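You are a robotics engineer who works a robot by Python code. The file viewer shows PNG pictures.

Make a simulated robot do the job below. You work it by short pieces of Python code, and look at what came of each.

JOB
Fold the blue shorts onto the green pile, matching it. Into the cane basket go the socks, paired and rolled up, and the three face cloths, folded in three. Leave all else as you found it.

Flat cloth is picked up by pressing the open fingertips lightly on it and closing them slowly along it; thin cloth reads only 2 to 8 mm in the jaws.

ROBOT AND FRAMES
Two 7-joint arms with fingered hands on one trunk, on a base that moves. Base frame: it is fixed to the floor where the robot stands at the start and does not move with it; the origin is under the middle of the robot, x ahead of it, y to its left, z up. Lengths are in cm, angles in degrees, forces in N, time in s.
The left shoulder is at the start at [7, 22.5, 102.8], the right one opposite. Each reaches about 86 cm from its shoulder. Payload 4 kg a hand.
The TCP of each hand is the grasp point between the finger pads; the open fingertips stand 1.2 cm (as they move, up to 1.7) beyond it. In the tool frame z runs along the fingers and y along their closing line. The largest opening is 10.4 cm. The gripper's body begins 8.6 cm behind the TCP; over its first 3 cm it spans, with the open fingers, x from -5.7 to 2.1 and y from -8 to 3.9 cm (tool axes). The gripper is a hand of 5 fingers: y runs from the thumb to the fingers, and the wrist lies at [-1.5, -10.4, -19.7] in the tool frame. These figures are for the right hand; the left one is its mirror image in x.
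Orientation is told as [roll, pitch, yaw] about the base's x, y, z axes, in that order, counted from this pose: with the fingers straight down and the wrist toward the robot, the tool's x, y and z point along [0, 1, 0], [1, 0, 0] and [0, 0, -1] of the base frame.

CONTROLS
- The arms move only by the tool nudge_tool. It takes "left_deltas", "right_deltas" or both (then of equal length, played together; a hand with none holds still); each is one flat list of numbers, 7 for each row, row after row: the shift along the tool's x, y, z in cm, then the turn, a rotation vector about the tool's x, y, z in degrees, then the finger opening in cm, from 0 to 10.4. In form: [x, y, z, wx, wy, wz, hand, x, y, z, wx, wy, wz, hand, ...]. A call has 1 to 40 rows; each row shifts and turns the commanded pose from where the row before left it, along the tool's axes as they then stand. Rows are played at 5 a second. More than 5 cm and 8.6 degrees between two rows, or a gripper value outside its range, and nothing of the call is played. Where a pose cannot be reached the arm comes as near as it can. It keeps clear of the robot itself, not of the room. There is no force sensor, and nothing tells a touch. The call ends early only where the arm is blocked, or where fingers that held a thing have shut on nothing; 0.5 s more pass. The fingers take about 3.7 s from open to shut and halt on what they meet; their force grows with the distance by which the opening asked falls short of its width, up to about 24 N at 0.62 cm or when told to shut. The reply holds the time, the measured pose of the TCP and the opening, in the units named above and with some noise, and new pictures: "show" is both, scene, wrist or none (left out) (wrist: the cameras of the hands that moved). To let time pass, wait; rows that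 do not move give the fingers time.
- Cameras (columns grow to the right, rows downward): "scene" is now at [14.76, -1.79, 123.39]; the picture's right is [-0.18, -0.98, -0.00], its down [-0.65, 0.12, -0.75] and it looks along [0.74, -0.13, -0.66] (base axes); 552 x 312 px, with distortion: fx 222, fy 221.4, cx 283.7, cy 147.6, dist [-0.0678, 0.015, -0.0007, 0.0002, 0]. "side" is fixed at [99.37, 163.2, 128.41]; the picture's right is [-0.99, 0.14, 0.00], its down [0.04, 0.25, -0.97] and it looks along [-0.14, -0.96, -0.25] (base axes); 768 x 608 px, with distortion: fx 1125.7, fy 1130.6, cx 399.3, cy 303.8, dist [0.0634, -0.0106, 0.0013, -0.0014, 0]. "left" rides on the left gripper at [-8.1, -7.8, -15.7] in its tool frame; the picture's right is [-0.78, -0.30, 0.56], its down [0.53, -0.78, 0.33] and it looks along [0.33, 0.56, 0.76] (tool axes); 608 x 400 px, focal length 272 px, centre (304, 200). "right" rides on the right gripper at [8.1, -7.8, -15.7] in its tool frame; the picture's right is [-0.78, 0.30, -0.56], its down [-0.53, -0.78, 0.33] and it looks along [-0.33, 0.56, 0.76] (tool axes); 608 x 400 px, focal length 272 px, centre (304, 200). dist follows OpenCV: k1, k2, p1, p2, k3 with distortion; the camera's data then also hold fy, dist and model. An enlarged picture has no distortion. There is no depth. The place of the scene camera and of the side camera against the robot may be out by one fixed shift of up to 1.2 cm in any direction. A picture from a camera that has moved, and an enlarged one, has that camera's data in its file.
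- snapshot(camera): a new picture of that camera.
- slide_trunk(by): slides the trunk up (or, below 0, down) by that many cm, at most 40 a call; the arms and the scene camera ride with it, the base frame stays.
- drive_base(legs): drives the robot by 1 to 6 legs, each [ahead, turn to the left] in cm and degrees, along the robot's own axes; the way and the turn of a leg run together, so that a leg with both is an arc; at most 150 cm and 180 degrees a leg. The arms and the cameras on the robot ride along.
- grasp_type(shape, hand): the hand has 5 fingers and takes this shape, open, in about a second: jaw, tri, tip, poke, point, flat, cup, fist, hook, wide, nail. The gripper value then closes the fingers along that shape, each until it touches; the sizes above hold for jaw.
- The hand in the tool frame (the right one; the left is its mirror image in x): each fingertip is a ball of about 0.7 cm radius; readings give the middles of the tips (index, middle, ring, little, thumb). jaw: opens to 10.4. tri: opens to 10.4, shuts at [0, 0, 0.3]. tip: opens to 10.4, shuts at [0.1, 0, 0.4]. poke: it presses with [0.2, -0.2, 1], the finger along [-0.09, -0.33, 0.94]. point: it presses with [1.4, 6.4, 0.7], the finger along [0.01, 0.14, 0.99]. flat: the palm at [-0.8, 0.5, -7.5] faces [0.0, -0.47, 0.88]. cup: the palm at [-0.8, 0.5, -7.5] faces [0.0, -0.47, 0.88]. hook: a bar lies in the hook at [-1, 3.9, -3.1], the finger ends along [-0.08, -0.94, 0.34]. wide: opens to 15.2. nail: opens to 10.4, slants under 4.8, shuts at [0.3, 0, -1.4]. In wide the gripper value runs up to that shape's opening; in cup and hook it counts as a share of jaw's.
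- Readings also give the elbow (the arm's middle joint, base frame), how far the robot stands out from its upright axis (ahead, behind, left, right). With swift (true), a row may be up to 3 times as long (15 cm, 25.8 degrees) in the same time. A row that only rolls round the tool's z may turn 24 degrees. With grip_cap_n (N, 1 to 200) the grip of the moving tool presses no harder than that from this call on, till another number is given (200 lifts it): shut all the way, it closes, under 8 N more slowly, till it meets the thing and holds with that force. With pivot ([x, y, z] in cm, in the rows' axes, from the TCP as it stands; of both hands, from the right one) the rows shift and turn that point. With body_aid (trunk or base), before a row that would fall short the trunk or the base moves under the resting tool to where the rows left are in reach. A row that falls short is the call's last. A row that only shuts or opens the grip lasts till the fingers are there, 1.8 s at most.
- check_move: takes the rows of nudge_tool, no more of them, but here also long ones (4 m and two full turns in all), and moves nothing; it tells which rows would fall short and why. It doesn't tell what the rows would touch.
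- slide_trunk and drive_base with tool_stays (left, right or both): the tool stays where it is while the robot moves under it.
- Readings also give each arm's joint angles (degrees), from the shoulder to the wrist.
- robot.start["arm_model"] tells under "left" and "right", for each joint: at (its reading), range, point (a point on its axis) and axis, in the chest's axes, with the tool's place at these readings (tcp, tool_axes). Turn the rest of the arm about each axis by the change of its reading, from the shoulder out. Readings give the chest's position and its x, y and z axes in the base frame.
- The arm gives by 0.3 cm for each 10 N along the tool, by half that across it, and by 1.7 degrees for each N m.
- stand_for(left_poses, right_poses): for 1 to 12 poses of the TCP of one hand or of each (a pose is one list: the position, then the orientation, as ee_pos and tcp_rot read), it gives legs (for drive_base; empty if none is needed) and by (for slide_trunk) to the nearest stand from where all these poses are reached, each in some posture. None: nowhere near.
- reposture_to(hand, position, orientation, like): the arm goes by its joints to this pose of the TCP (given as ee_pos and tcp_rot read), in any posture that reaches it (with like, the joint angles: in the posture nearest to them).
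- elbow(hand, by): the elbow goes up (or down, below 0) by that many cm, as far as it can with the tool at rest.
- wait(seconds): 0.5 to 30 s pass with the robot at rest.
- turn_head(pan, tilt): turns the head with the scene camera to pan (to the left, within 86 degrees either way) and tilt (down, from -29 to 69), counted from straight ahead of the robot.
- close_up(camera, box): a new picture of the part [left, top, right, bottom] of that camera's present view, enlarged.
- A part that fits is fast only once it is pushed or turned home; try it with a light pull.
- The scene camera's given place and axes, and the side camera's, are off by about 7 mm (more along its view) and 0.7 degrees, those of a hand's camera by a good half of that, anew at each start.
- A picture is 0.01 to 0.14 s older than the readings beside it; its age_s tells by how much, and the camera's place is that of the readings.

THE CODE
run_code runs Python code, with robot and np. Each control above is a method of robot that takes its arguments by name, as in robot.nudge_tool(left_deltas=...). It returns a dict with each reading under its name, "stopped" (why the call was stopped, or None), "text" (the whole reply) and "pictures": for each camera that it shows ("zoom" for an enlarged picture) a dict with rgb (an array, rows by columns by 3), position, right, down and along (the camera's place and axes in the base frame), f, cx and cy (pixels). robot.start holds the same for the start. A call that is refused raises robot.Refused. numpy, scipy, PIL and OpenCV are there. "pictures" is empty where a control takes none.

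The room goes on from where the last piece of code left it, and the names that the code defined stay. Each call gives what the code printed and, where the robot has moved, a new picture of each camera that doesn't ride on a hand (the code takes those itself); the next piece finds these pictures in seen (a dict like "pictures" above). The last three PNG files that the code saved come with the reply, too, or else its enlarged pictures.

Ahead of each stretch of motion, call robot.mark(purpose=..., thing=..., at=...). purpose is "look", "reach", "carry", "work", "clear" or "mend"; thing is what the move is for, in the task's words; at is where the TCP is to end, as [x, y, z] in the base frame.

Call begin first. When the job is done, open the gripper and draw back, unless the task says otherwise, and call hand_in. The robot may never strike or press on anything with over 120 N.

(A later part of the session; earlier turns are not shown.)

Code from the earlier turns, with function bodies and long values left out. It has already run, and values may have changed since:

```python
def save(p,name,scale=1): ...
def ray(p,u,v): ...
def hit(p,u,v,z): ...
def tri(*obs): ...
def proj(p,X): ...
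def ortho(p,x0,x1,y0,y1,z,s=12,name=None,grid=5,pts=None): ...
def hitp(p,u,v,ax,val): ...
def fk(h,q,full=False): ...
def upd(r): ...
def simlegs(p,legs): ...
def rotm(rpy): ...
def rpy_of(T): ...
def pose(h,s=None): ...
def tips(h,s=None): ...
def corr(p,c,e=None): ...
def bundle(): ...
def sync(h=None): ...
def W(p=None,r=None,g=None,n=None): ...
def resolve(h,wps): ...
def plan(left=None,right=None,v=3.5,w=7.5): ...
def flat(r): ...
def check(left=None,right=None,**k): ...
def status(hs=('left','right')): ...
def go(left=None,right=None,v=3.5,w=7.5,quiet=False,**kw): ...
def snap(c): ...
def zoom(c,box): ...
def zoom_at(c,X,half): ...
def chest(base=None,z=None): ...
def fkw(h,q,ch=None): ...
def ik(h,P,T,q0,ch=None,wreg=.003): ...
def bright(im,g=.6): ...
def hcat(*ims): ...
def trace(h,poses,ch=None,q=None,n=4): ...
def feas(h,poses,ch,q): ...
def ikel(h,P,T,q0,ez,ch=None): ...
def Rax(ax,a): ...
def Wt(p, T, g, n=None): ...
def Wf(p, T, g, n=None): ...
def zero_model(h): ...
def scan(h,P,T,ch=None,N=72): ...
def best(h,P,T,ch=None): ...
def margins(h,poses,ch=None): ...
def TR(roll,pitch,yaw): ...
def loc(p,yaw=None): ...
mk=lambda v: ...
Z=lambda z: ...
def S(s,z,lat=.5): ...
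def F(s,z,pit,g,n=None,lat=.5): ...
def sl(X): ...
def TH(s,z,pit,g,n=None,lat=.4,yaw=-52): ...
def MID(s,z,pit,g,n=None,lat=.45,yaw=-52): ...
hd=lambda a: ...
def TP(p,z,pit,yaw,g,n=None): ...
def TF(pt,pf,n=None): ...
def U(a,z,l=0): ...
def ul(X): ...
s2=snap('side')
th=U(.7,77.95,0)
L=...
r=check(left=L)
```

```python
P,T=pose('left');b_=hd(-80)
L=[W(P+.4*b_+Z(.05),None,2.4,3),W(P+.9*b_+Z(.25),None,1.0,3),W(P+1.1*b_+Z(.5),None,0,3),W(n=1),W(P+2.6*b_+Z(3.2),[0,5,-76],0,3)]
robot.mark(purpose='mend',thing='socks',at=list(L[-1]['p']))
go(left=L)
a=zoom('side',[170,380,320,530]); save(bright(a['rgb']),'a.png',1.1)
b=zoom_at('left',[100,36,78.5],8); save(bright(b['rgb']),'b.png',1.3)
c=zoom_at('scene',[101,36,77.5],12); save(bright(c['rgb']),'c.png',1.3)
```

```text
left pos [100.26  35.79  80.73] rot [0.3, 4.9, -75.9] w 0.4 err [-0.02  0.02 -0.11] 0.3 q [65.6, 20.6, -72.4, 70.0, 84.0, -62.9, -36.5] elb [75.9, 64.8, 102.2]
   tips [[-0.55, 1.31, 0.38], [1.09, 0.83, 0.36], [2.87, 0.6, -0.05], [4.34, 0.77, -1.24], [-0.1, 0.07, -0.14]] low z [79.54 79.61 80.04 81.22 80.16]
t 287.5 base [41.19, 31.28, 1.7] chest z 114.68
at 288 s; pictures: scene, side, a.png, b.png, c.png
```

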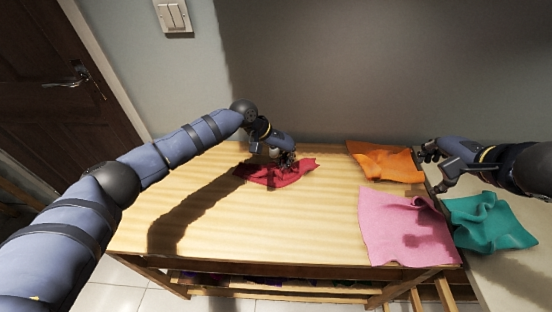

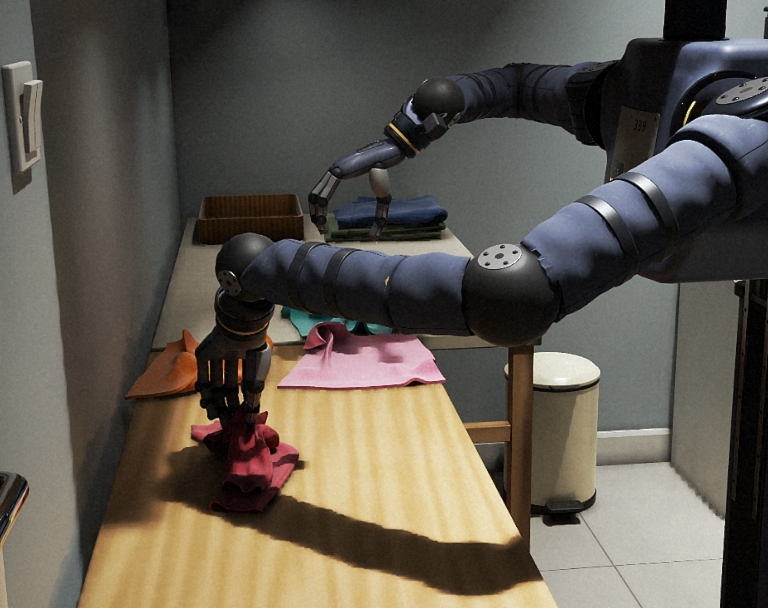

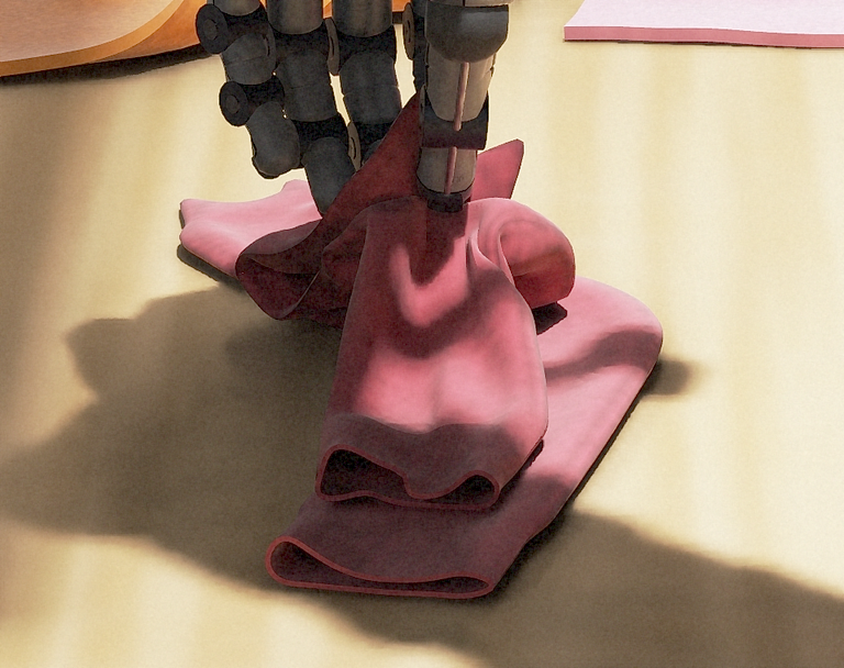

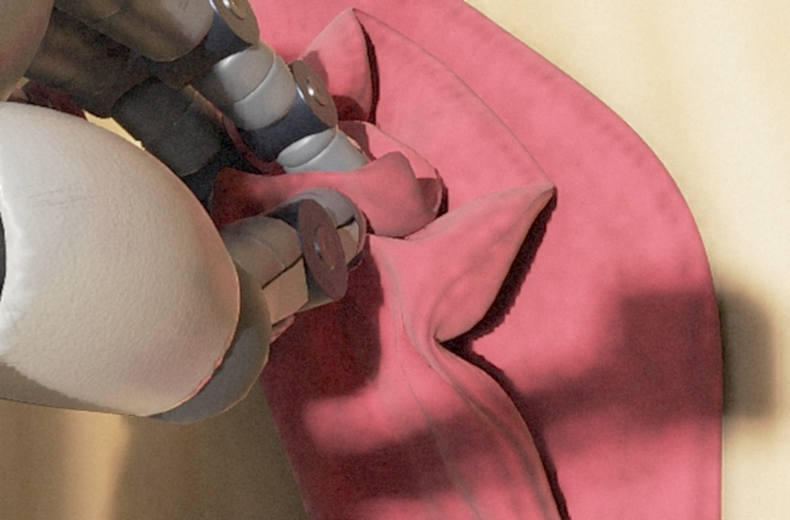

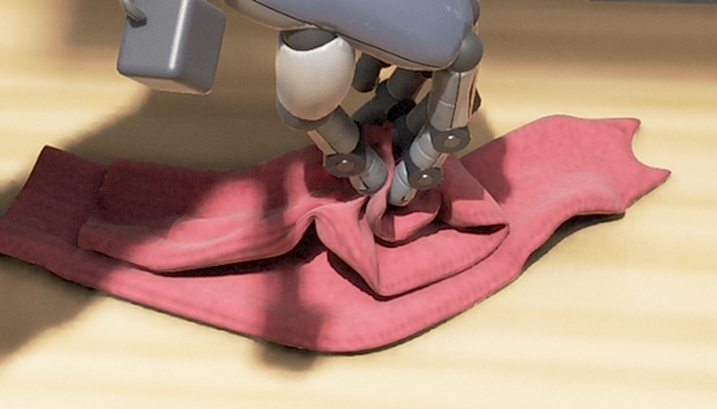

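```python
s_=zoom_at('scene',[101,39,77],21)
im1=ortho(s_,90,110,20,56,76.3,s=24,grid=2);save(bright(im1),'a.png',1)
print(tips('left').round(2))
```

```text
[[100.04  34.42  80.24]
 [101.51  35.28  80.31]
 [103.19  35.9   80.74]
 [104.68  36.    81.92]
 [100.18  35.69  80.86]]
at 288 s; pictures: a.png
```

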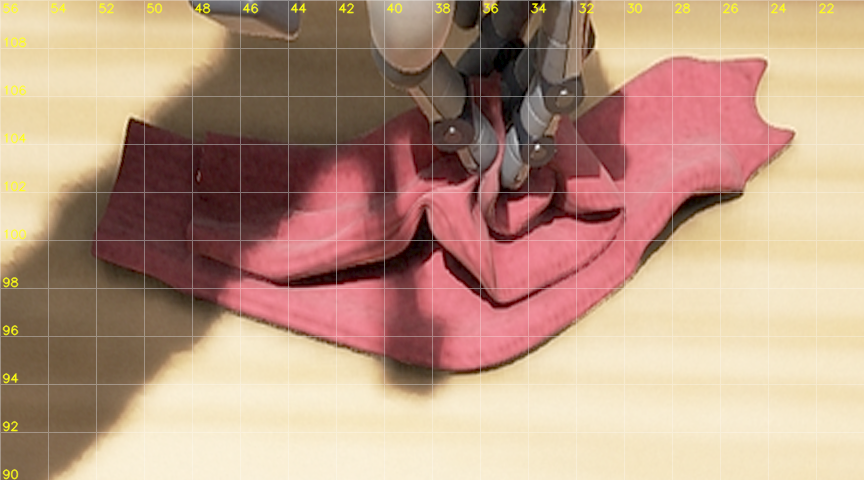

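```python
L=[W([98.9,37.6,79.6],[0,2,-82],0,2),W([98.3,38.3,78.0],[0,-2,-88],0,2),TF([98.45,40.3,77.4],[98.3,37.0,77.6],4),TF([98.9,42.9,77.35],[98.3,37.0,77.6],5),TF([98.9,42.9,78.3],[98.3,37.0,77.7],2)]
r=check(left=L)
if 'short' not in r['text']:
    robot.mark(purpose='mend',thing='socks',at=list(L[-1]['p']))
    go(left=L)
    a=zoom('side',[170,380,320,530]); save(bright(a['rgb']),'a.png',1.1)
    b=zoom_at('left',[99,39,77.5],9); save(bright(b['rgb']),'b.png',1.3)
    c=zoom_at('scene',[101,39,77.5],18); save(bright(c['rgb']),'c.png',1.4)
```

```text
15 rows: every row is in reach
left fingertips at the last pose, as now bent (base frame): [[97.9, 38.8, 77.7], [99.7, 39.2, 77.9], [101.3, 39.2, 78.2], [102.7, 38.7, 79.4], [98.4, 39.9, 78.4]]
left pos [98.54 39.9  78.25] rot [0.1, 5.6, -95.8] w 3.7 err [-0.06 -0.01 -0.1 ] 0.2 q [64.0, 22.1, -71.7, 64.9, 92.9, -71.0, -63.7] elb [75.3, 65.6, 101.6]
   tips [[-0.62, 2.07, 0.19], [1.07, 2.48, 0.24], [2.79, 2.32, 0.03], [4.33, 2.55, -1.2], [-0.1, -1.77, 0.1]] low z [77.16 77.07 77.3  78.5  77.62]
t 291.3 base [41.19, 31.28, 1.7] chest z 114.7
at 292 s; pictures: scene, side, a.png, b.png, c.png
```

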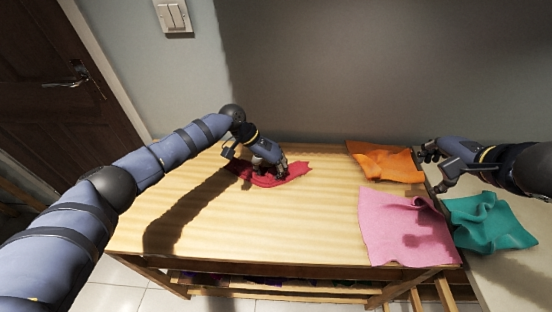

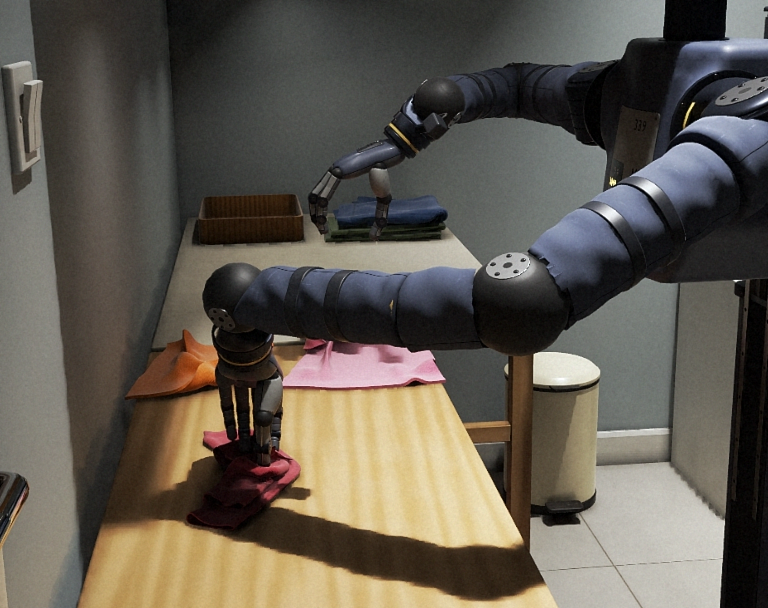

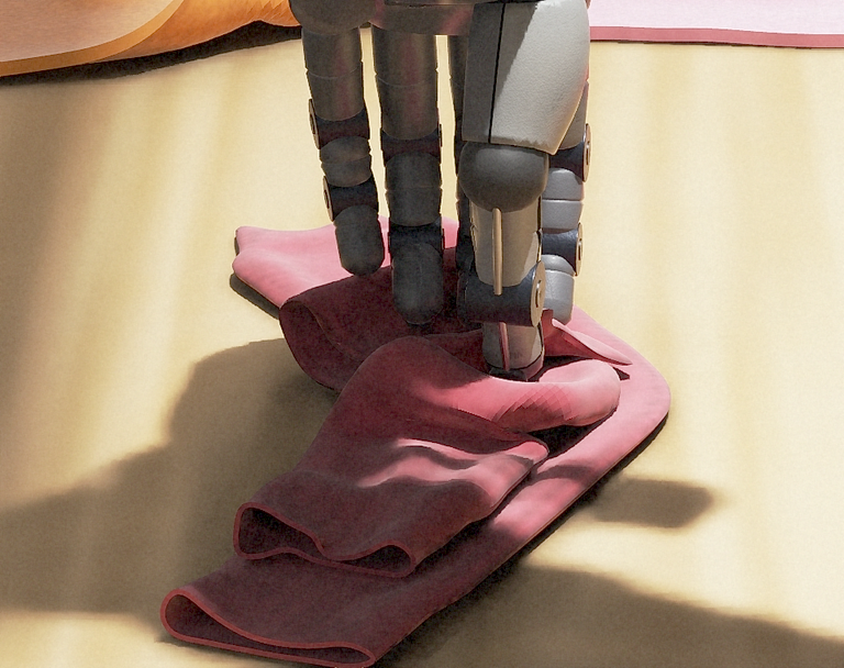

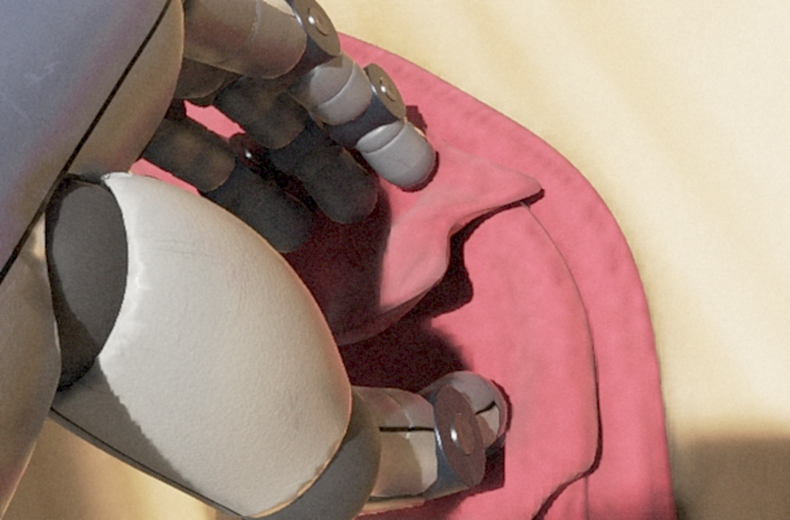

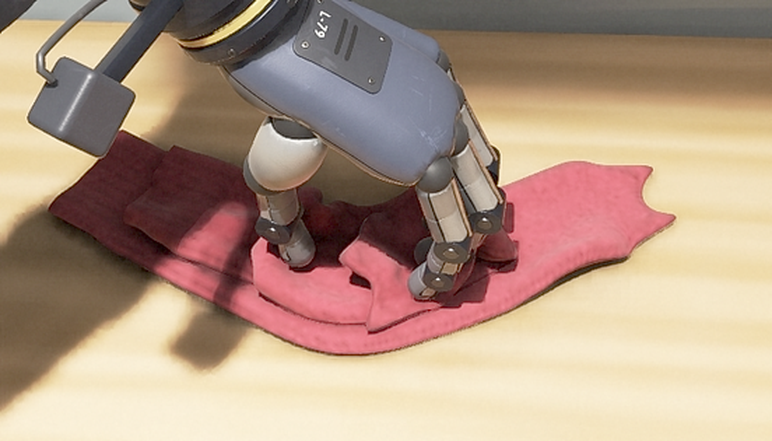

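```python
print(tips('left').round(2))
L=[TF([98.75,41.2,78.35],[98.3,37.1,77.9],3),TF([98.6,39.6,78.35],[98.35,37.1,78.35],3),TF([98.55,38.7,78.5],[98.4,37.25,78.6],3),W(g=0,n=2),W([99.0,36.3,81.5],[0,3,-86],0,3)]
robot.mark(purpose='mend',thing='socks',at=list(L[-1]['p']))
go(left=L)
a=zoom('side',[160,380,320,540]); save(bright(a['rgb']),'a.png',1.1)
b=zoom_at('left',[99,37,79],9); save(bright(b['rgb']),'b.png',1.3)
c=zoom_at('scene',[101,39,77.5],18); save(bright(c['rgb']),'c.png',1.4)
```

```text
[[ 97.72  37.93  77.86]
 [ 99.36  37.36  77.77]
 [101.08  37.32  78.  ]
 [102.58  36.82  79.2 ]
 [ 98.62  41.67  78.32]]
left pos [98.95 36.36 81.41] rot [0.2, 2.9, -85.8] w 0.03 err [-0.05  0.06 -0.09] 0.3 q [66.0, 22.0, -72.2, 70.4, 91.1, -65.7, -48.4] elb [75.7, 65.6, 102.51]
   tips [[-1.57, 0.84, 0.45], [1.14, 0.42, 0.2], [2.75, 0.32, -0.09], [4.28, 0.51, -1.11], [-0.42, 0.36, -0.24]] low z [80.21 80.49 80.79 81.81 80.93]
t 295.9 base [41.19, 31.28, 1.7] chest z 114.6
at 297 s; pictures: scene, side, a.png, b.png, c.png
```

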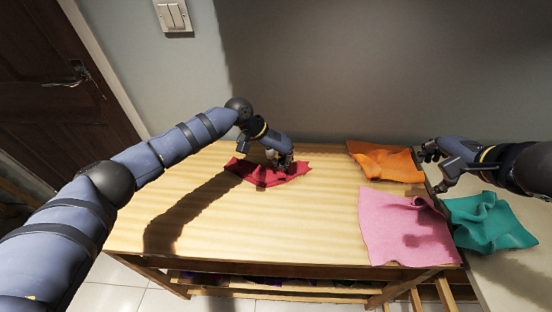

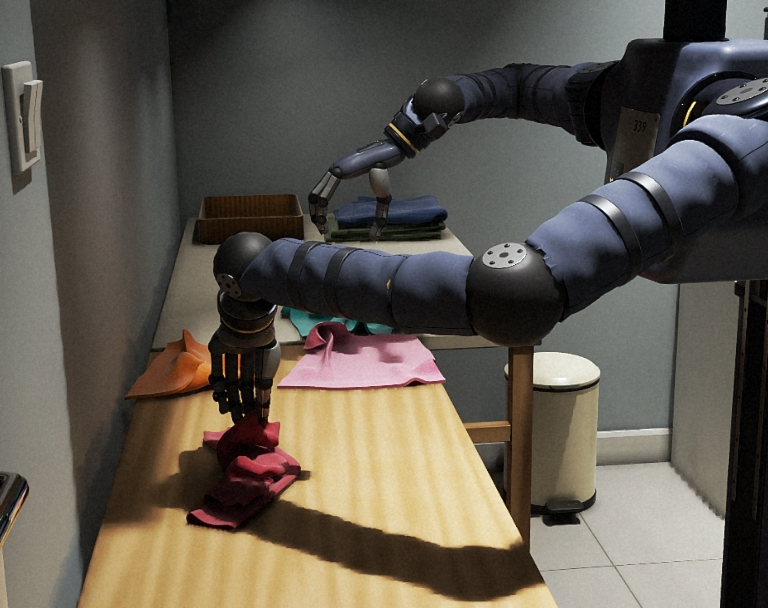

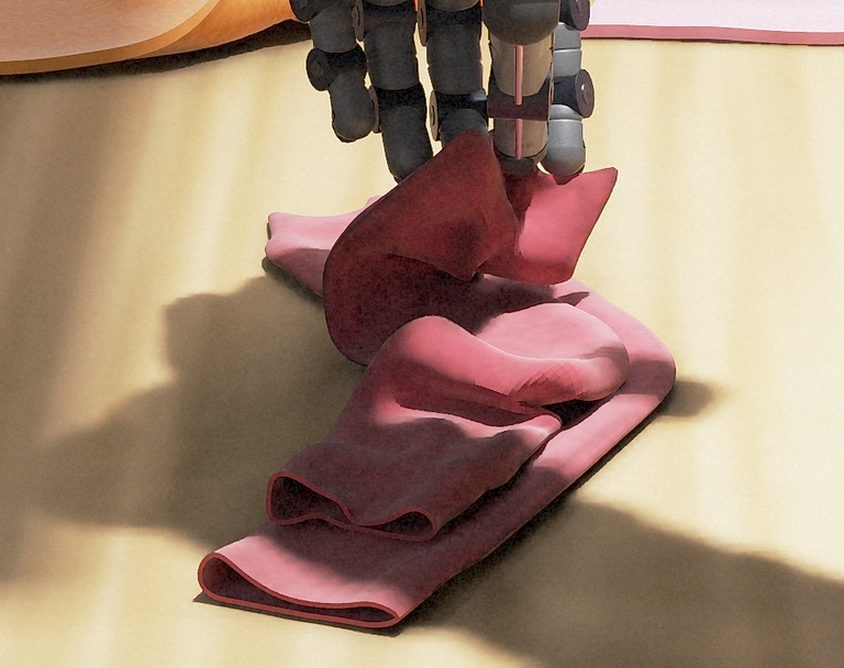

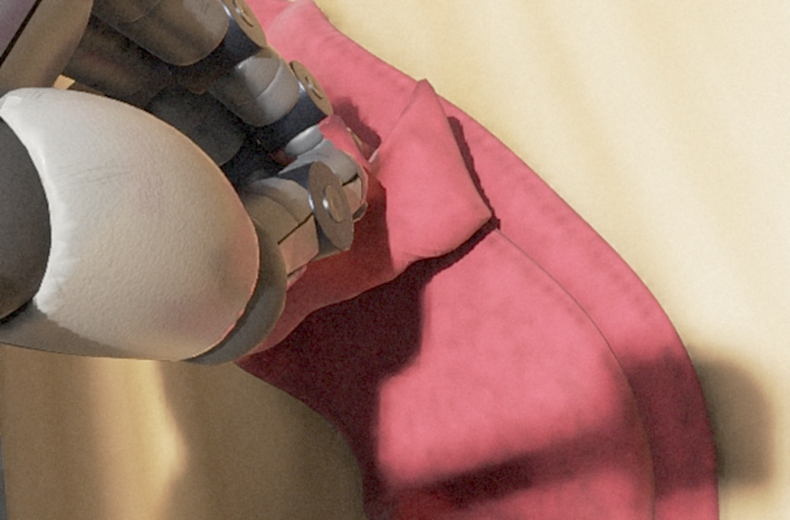

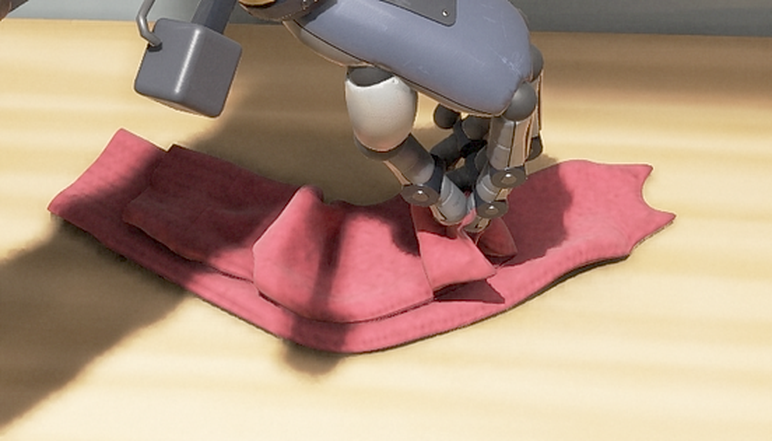

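```python
A1=hit(c,650/1.4,167/1.4,75.9);A2=hit(c,675/1.4,218/1.4,75.9);HL=hit(c,345/1.4,353/1.4,76.0);print(A1,A2,HL)
for nm,uv in [('cuffL',(122,130)),('cuffR',(49,208)),('foot edge mid',(560,278)),('foot far edge',(580,162))]: print(nm,hit(c,uv[0]/1.4,uv[1]/1.4,76.1).round(1))
tip=(A1+A2)/2;e_=A1-A2;fy=np.degrees(np.arctan2(-e_[0],e_[1]));print(tip,fy)
fd=hd(-57);end=tip-2.0*fd
L=[W([100.2,33.0,83.6],[0,8,-76],0,3),W([end[0]-1.3,end[1]+2.2,81.5],[0,14,-64],0,3),W([end[0],end[1],78.0],[0,18,-57],0,3)]
r=check(left=L)
if 'short' not in r['text']:
    robot.mark(purpose='mend',thing='socks',at=list(L[-1]['p']))
    go(left=L)
    a=zoom('side',[160,380,320,540]); save(bright(a['rgb']),'a.png',1.1)
    b=zoom_at('right',[102,29,78],12); save(bright(b['rgb']),'b.png',1.3)
    c=zoom_at('scene',[101,39,77.5],18); save(bright(c['rgb']),'c.png',1.4)
```

```text
[106.06551137  26.60426939  75.9       ] [102.87731217  25.5263586   75.9       ] [94.61056544 40.52928513 76.        ]
cuffL [107.5  53.2  76.1]
cuffR [102.3  55.7  76.1]
foot edge mid [99.  31.  76.1]
foot far edge [106.1  30.1  76.1]
[104.47141177  26.06531399  75.9       ] -71.31991705628343
9 rows: every row is in reach
left fingertips at the last pose, as now bent (base frame): [[103.9, 26.7, 76.9], [104.5, 28.2, 77.5], [105.8, 29.2, 77.9], [107.3, 29.5, 79.0], [103.4, 27.2, 78.0]]
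left pos [103.27  27.85  77.96] rot [0.0, 17.8, -57.0] w 0.0 err [-0.11  0.11 -0.04] 0.2 q [71.1, -3.0, -80.0, 42.1, 74.5, -64.7, -15.8] elb [78.6, 51.4, 104.3]
   tips [[-0.02, 1.5, 0.62], [1.2, 0.5, 0.21], [2.8, 0.17, 0.06], [4.34, 0.43, -1.19], [-0.31, 0.48, -0.18]] low z [76.21 76.91 77.15 78.26 77.28]
t 298.9 base [41.19, 31.28, 1.7] chest z 114.6
at 299 s; pictures: scene, side, a.png, b.png, c.png
```

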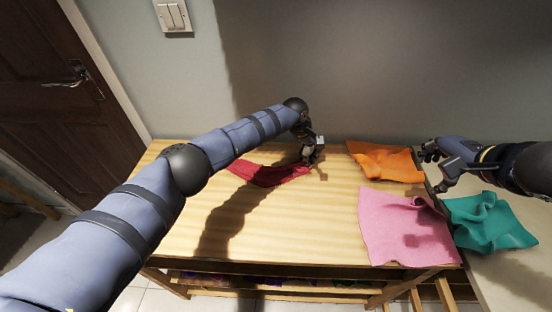

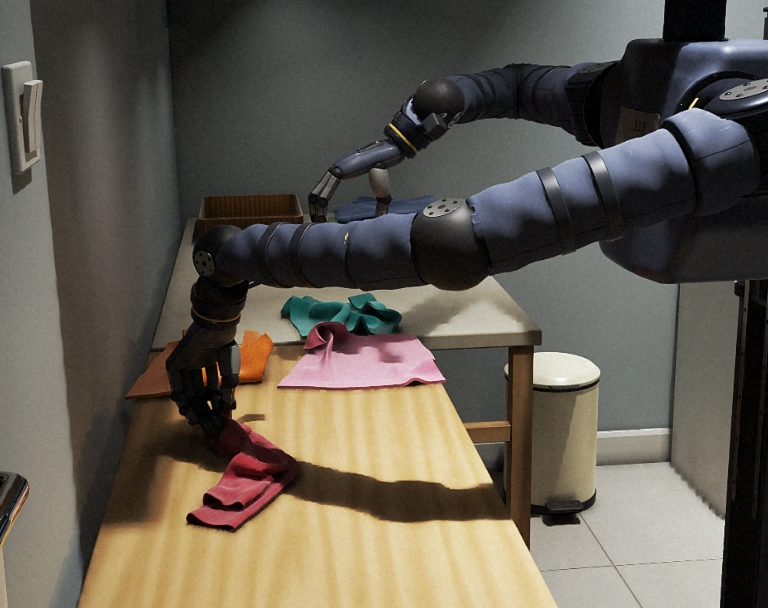

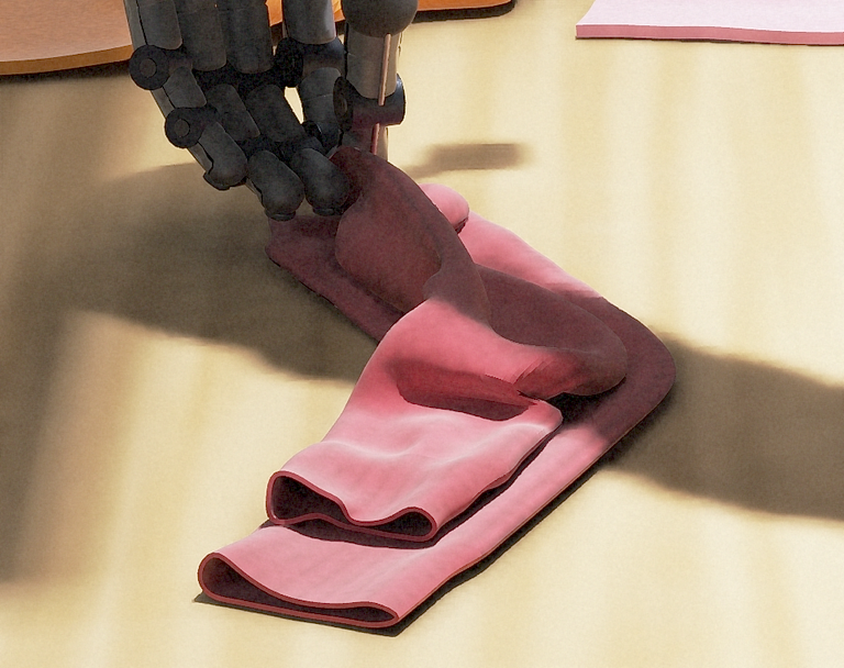

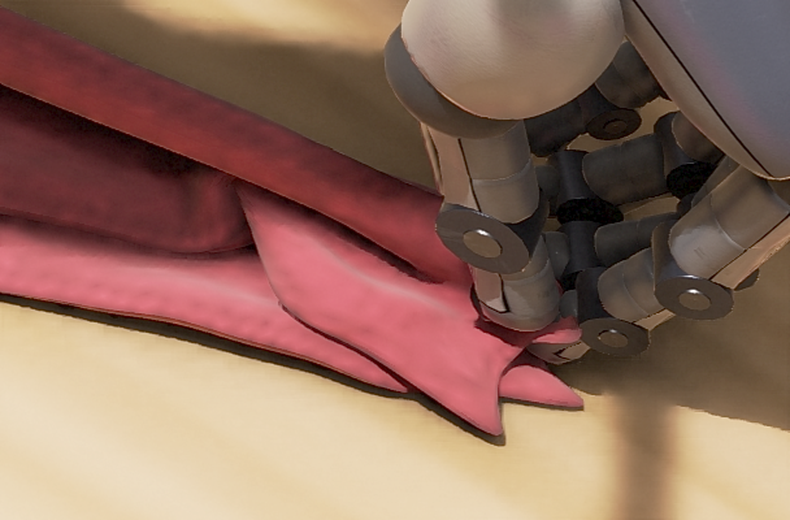

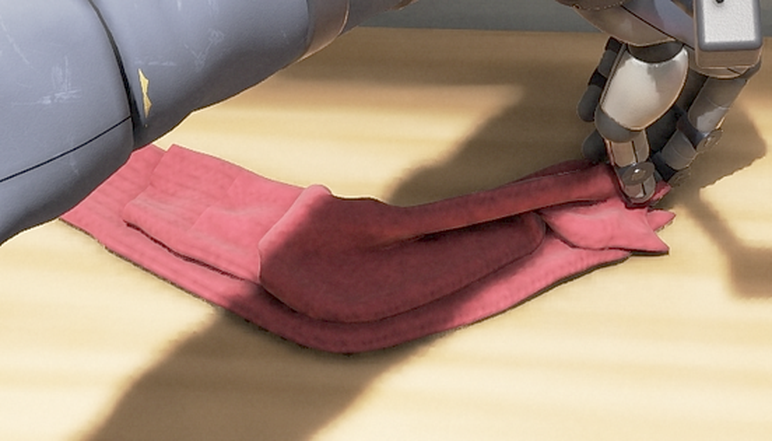

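```python
P,T=pose('left')
L=[W(P+Z(.5),[0,14,-58],2.2,4),W(P+Z(2.6)+[0,-.3,0],[0,10,-62],6.5,6)]
robot.mark(purpose='reach',thing='socks',at=list(L[-1]['p']))
go(left=L)
a=zoom('side',[160,380,320,540]); save(bright(a['rgb']),'a.png',1.1)
b=zoom_at('right',[102,29,77.5],12); save(bright(b['rgb']),'b.png',1.3)
c=zoom_at('left',[102,30,77],10); save(bright(c['rgb']),'c.png',1.4)
```

```text
left pos [103.18  27.6   80.51] rot [-0.1, 9.8, -61.8] w 6.4 err [-0.09  0.05 -0.05] 0.3 q [70.9, 4.2, -78.4, 54.0, 76.8, -60.6, -17.6] elb [78.6, 55.6, 104.2]
   tips [[-0.55, 3.89, 0.38], [1.09, 3.88, 0.37], [2.66, 4.01, -0.04], [4.29, 4.21, -1.23], [0.02, -4.11, 0.31]] low z [78.77 78.78 79.16 80.3  80.2 ]
t 301.4 base [41.19, 31.28, 1.7] chest z 114.64
at 301 s; pictures: scene, side, a.png, b.png, c.png
```

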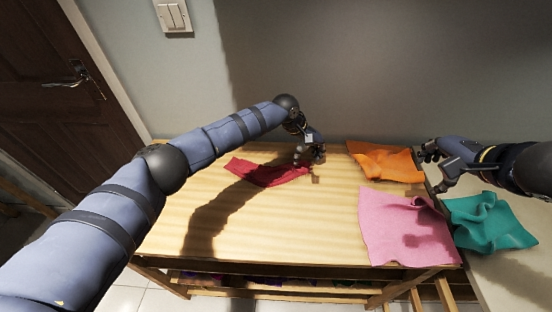

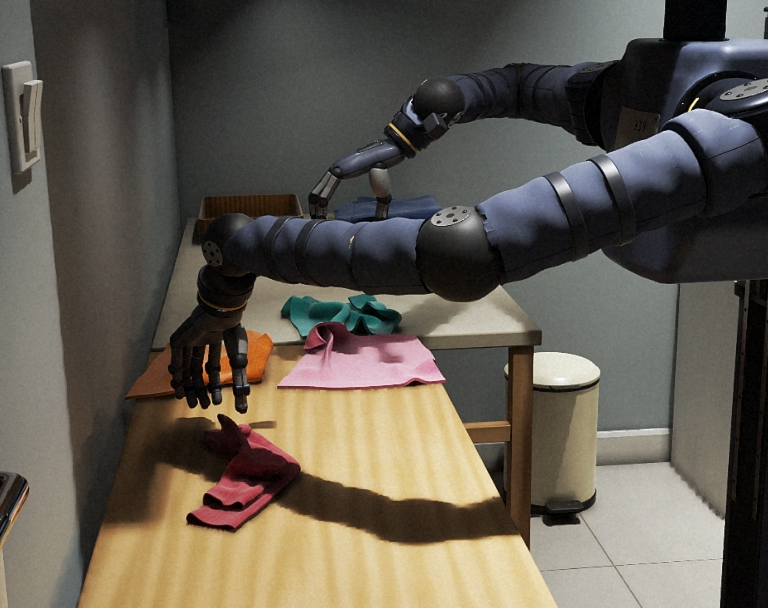

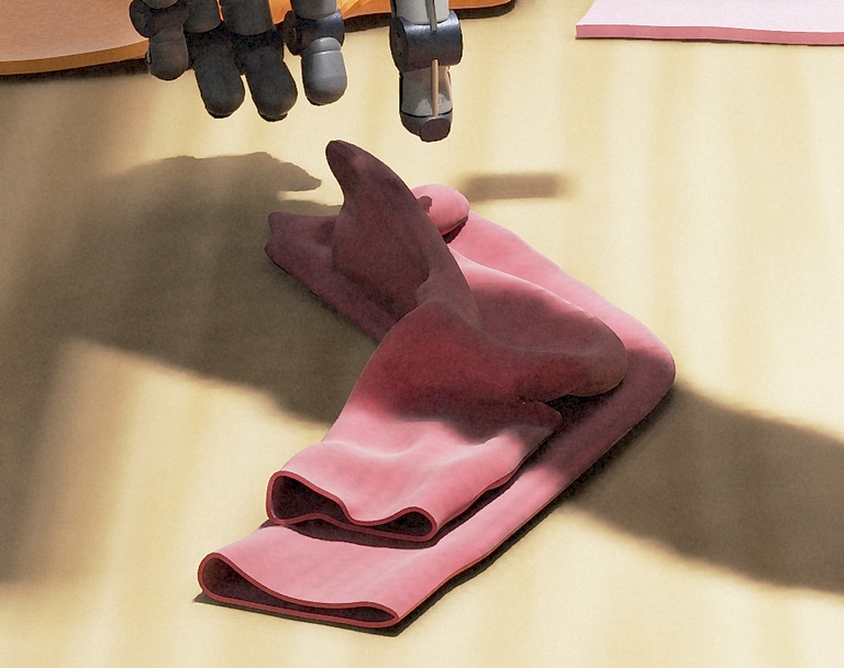

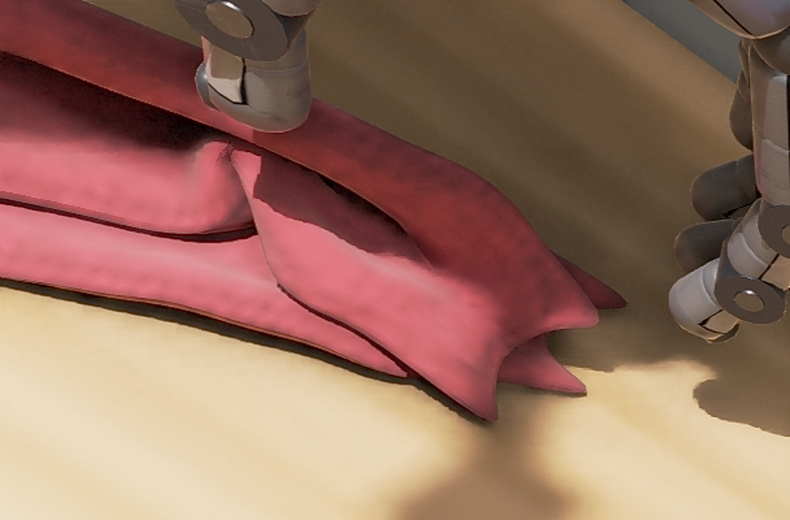

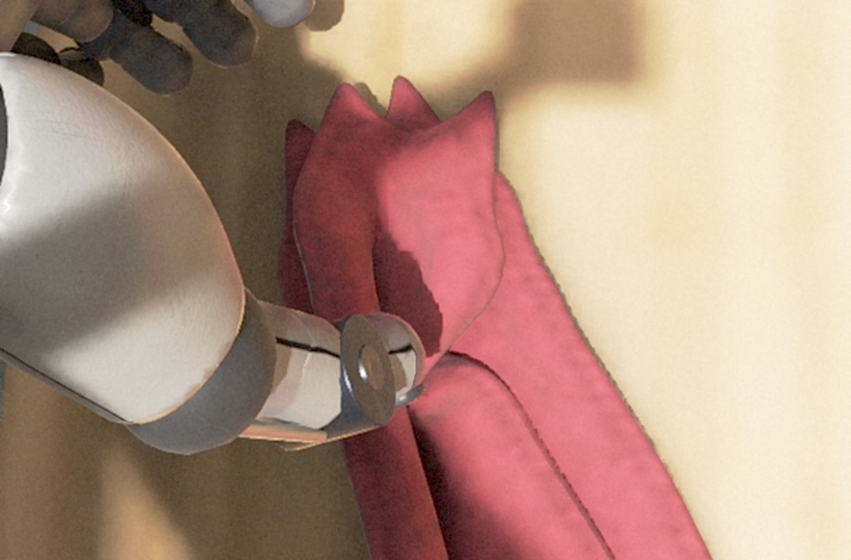

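```python
L=[TF([100.4,29.6,78.5],[103.6,23.4,78.3],3),TF([101.4,29.9,77.8],[104.3,23.8,77.3],2),TF([102.6,30.2,77.3],[104.9,24.1,76.8],3),W(n=1)]
r=check(left=L)
if 'short' not in r['text']:
    robot.mark(purpose='reach',thing='socks',at=list(L[-2]['p']))
    go(left=L)
    a=zoom('side',[170,385,300,500]); save(bright(a['rgb']),'a.png',1.1)
    b=zoom_at('right',[103,27.5,77],10); save(bright(b['rgb']),'b.png',1.3)
    c=zoom_at('left',[103,28,77],8); save(bright(c['rgb']),'c.png',1.3)
```

```text
9 rows: every row is in reach
left fingertips at the last pose, as now bent (base frame): [[104.5, 23.4, 76.7], [106.1, 24.0, 76.7], [107.6, 24.4, 77.1], [109.2, 24.7, 78.4], [102.2, 31.0, 77.4]]
left pos [103.64  27.18  77.44] rot [0.0, 4.1, -69.4] w 5.02 err [-0.12  0.06  0.04] 0.3 q [66.4, 3.7, -75.0, 49.2, 81.5, -55.7, -34.0] elb [77.7, 55.3, 101.9]
   tips [[-0.53, 3.2, 0.37], [1.02, 3.27, 0.48], [2.72, 3.3, 0.03], [4.24, 3.48, -1.13], [0.04, -3.31, 0.32]] low z [76.14 76.03 76.47 77.62 76.66]
t 303.4 base [41.19, 31.28, 1.7] chest z 114.64
at 304 s; pictures: scene, side, a.png, b.png, c.png
```

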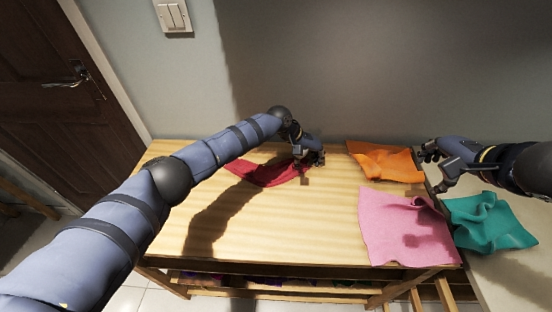

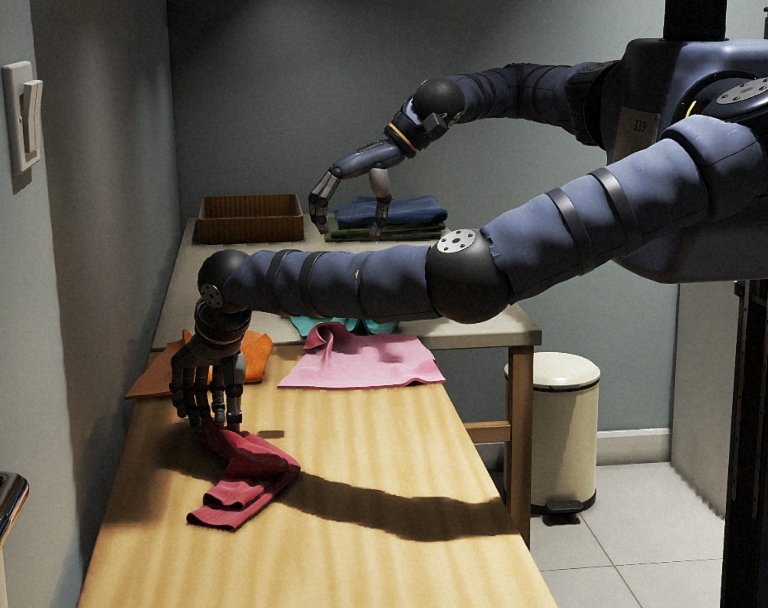

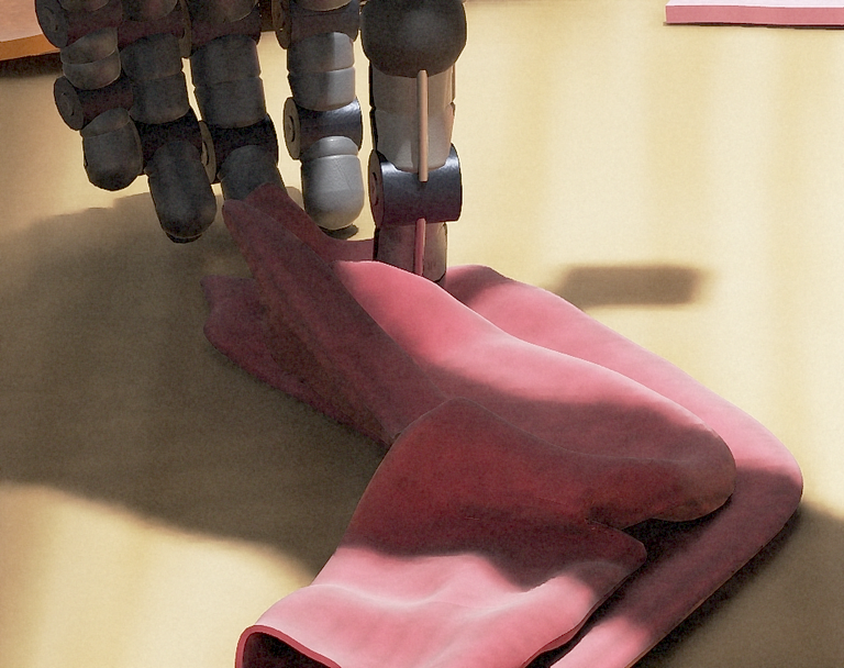

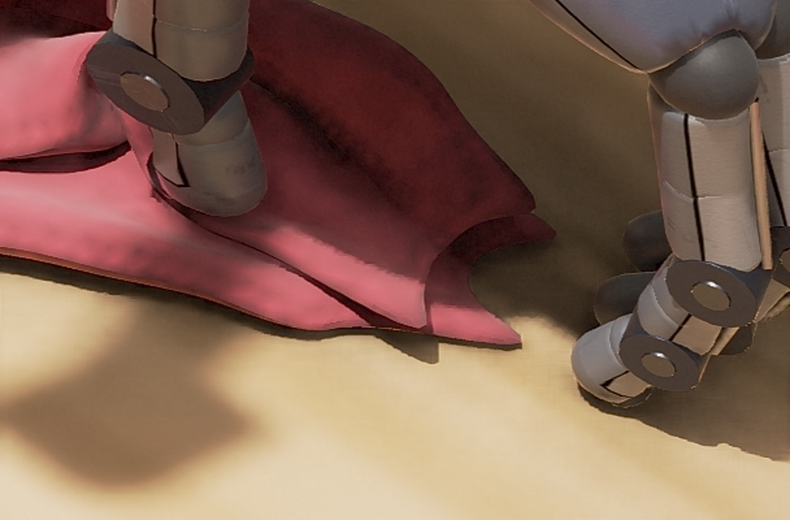

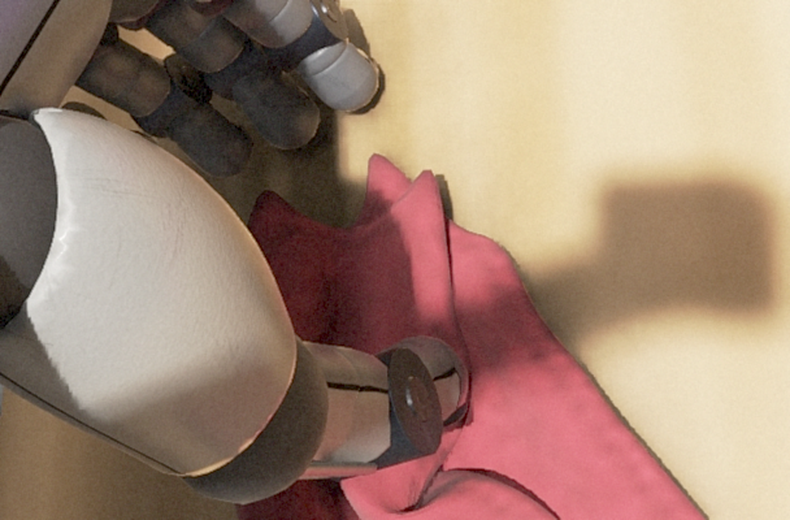

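```python
th=np.array([103.2,31.8,77.35]);dd=hd(-77)
def FP(d,z,n): return TF(th+Z(max(0,z-77.3)),th*[1,1,0]+d*dd+Z(z),n)
L=[TF([102.9,31.1,78.5],[104.9,24.1,76.9],2),FP(7.7,76.8,2),FP(6.0,76.8,4),FP(4.0,76.85,5),FP(2.6,77.0,4),FP(1.75,77.4,3),W(g=0,n=2)]
r=check(left=L)
if 'short' not in r['text']:
    robot.mark(purpose='reach',thing='socks',at=list(L[-2]['p']))
    go(left=L)
    a=zoom('side',[170,385,300,500]); save(bright(a['rgb']),'a.png',1.1)
    b=zoom_at('right',[103,30,78],10); save(bright(b['rgb']),'b.png',1.3)
    c=zoom_at('left',[103,30.5,78],8); save(bright(c['rgb']),'c.png',1.3)
for pos,yaw in [([84,58,78],-70),([88,52,78],-70),([88,48,78],-45),([95,46,78],-12),([92,40,78],-12)]:
    print(pos,yaw,[best('left',np.array(pos,float),rotm([0,p,yaw]))[0] for p in [45,35,20,0,-20,-30,-40,-48]])
```

```text
22 rows: every row is in reach
left fingertips at the last pose, as now bent (base frame): [[103.4, 27.8, 77.2], [105.1, 28.1, 77.2], [106.7, 28.4, 77.6], [108.2, 28.5, 78.8], [102.6, 34.2, 77.5]]
left pos [103.32  31.09  77.77] rot [0.3, 1.5, -77.0] w 0.3 err [-0.08  0.15 -0.  ] 0.3 q [65.4, 9.8, -73.2, 52.6, 88.6, -58.0, -47.1] elb [77.2, 58.8, 101.6]
   tips [[-0.54, 1.09, 0.49], [1.18, 0.88, 0.31], [2.85, 0.41, 0.17], [4.23, 0.57, -1.21], [-0.11, -0.52, 0.12]] low z [76.55 76.74 76.9  78.29 76.96]
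t 309.1 base [41.19, 31.28, 1.7] chest z 114.69
[84, 58, 78] -70 [37, 44, 42, 44, 51, 47, 40, 35]
[88, 52, 78] -70 [37, 44, 50, 48, 52, 53, 46, 41]
[88, 48, 78] -45 [39, 43, 47, 38, 36, 38, 42, 37]
[95, 46, 78] -12 [37, 44, 52, 45, 38, 38, 41, 44]
[92, 40, 78] -12 [37, 43, 50, 41, 35, 35, 38, 41]
at 309 s; pictures: scene, side, a.png, b.png, c.png
```

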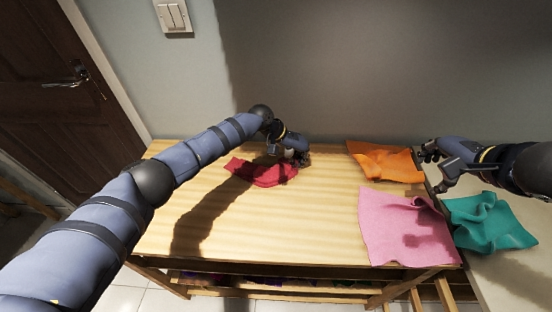

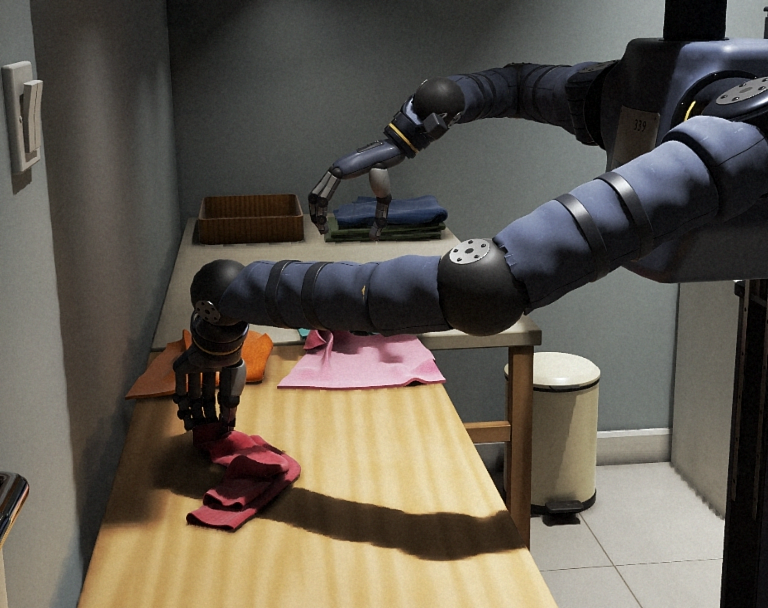

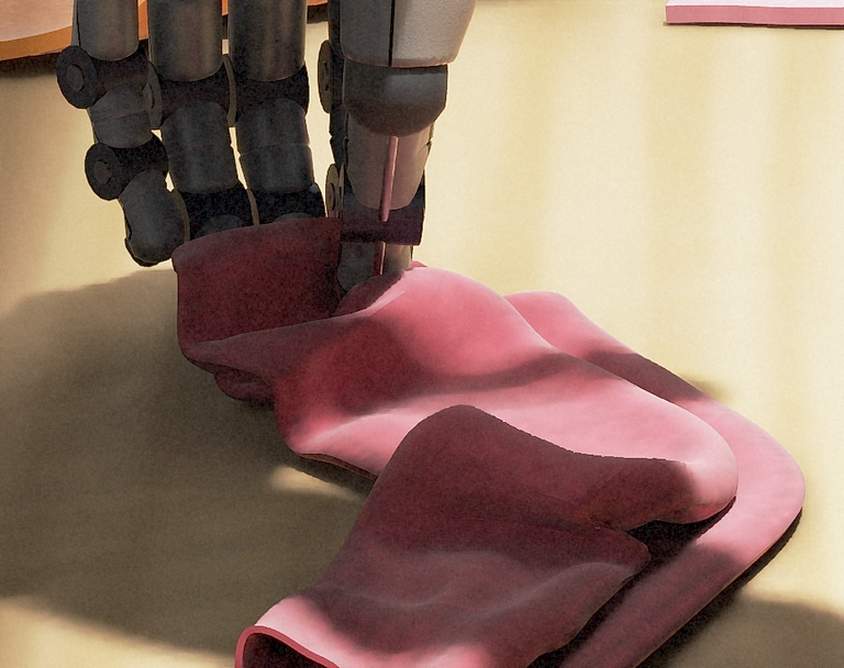

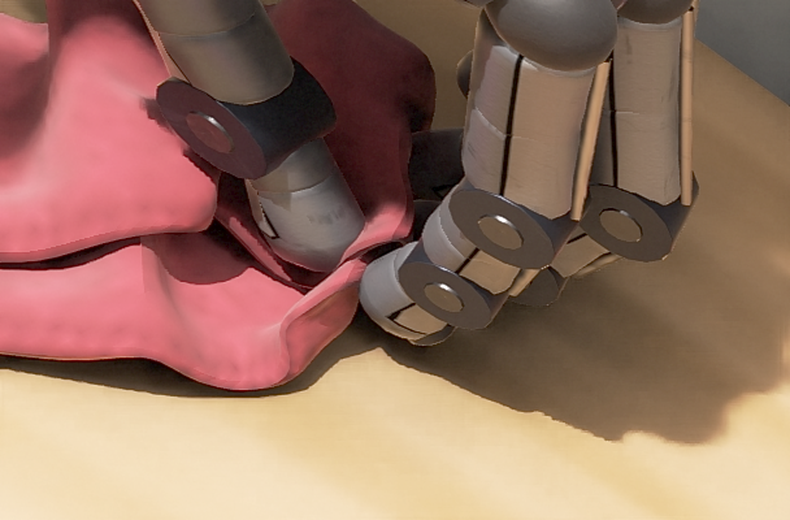

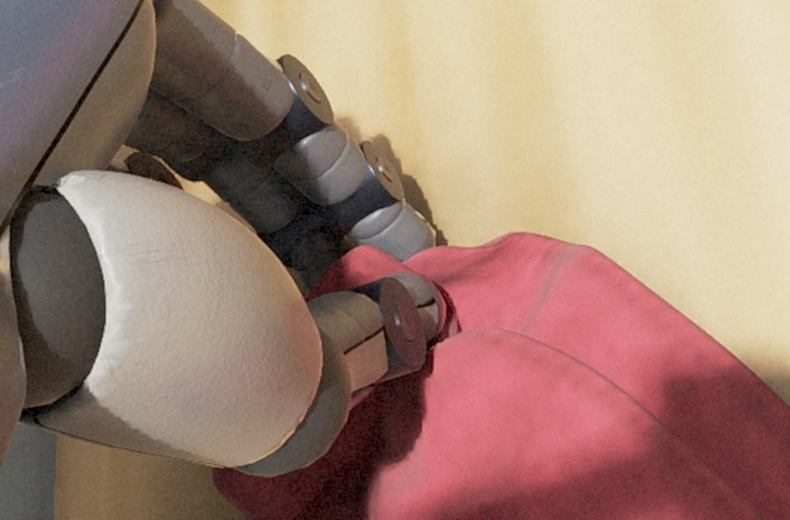

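```python
P,T=pose('left')
robot.mark(purpose='work',thing='socks',at=list(P+[-.6,2.2,6]))
go(left=[W(P+[-.1,.3,2],None,0,2),W(P+[-.6,2.2,6],None,0,3)])
a=zoom('side',[160,350,320,530]); save(bright(a['rgb']),'a.png',1.0)
b=zoom_at('right',[102,32,81],12); save(bright(b['rgb']),'b.png',1.3)
c=zoom_at('scene',[101,38,80],16); save(bright(c['rgb']),'c.png',1.4)
```

```text
left pos [102.57  33.43  83.72] rot [0.3, 1.5, -77.0] w 0.26 err [-0.15  0.14 -0.05] 0.3 q [69.8, 16.7, -73.2, 63.5, 90.0, -62.1, -40.7] elb [77.3, 62.7, 104.2]
   tips [[-0.33, 1.12, 0.4], [1.24, 0.76, 0.25], [2.74, 0.31, 0.1], [4.31, 0.46, -1.18], [-0.05, -0.44, 0.09]] low z [82.59 82.76 82.93 84.21 82.94]
t 310.9 base [41.19, 31.28, 1.7] chest z 114.7
at 311 s; pictures: scene, side, a.png, b.png, c.png
```

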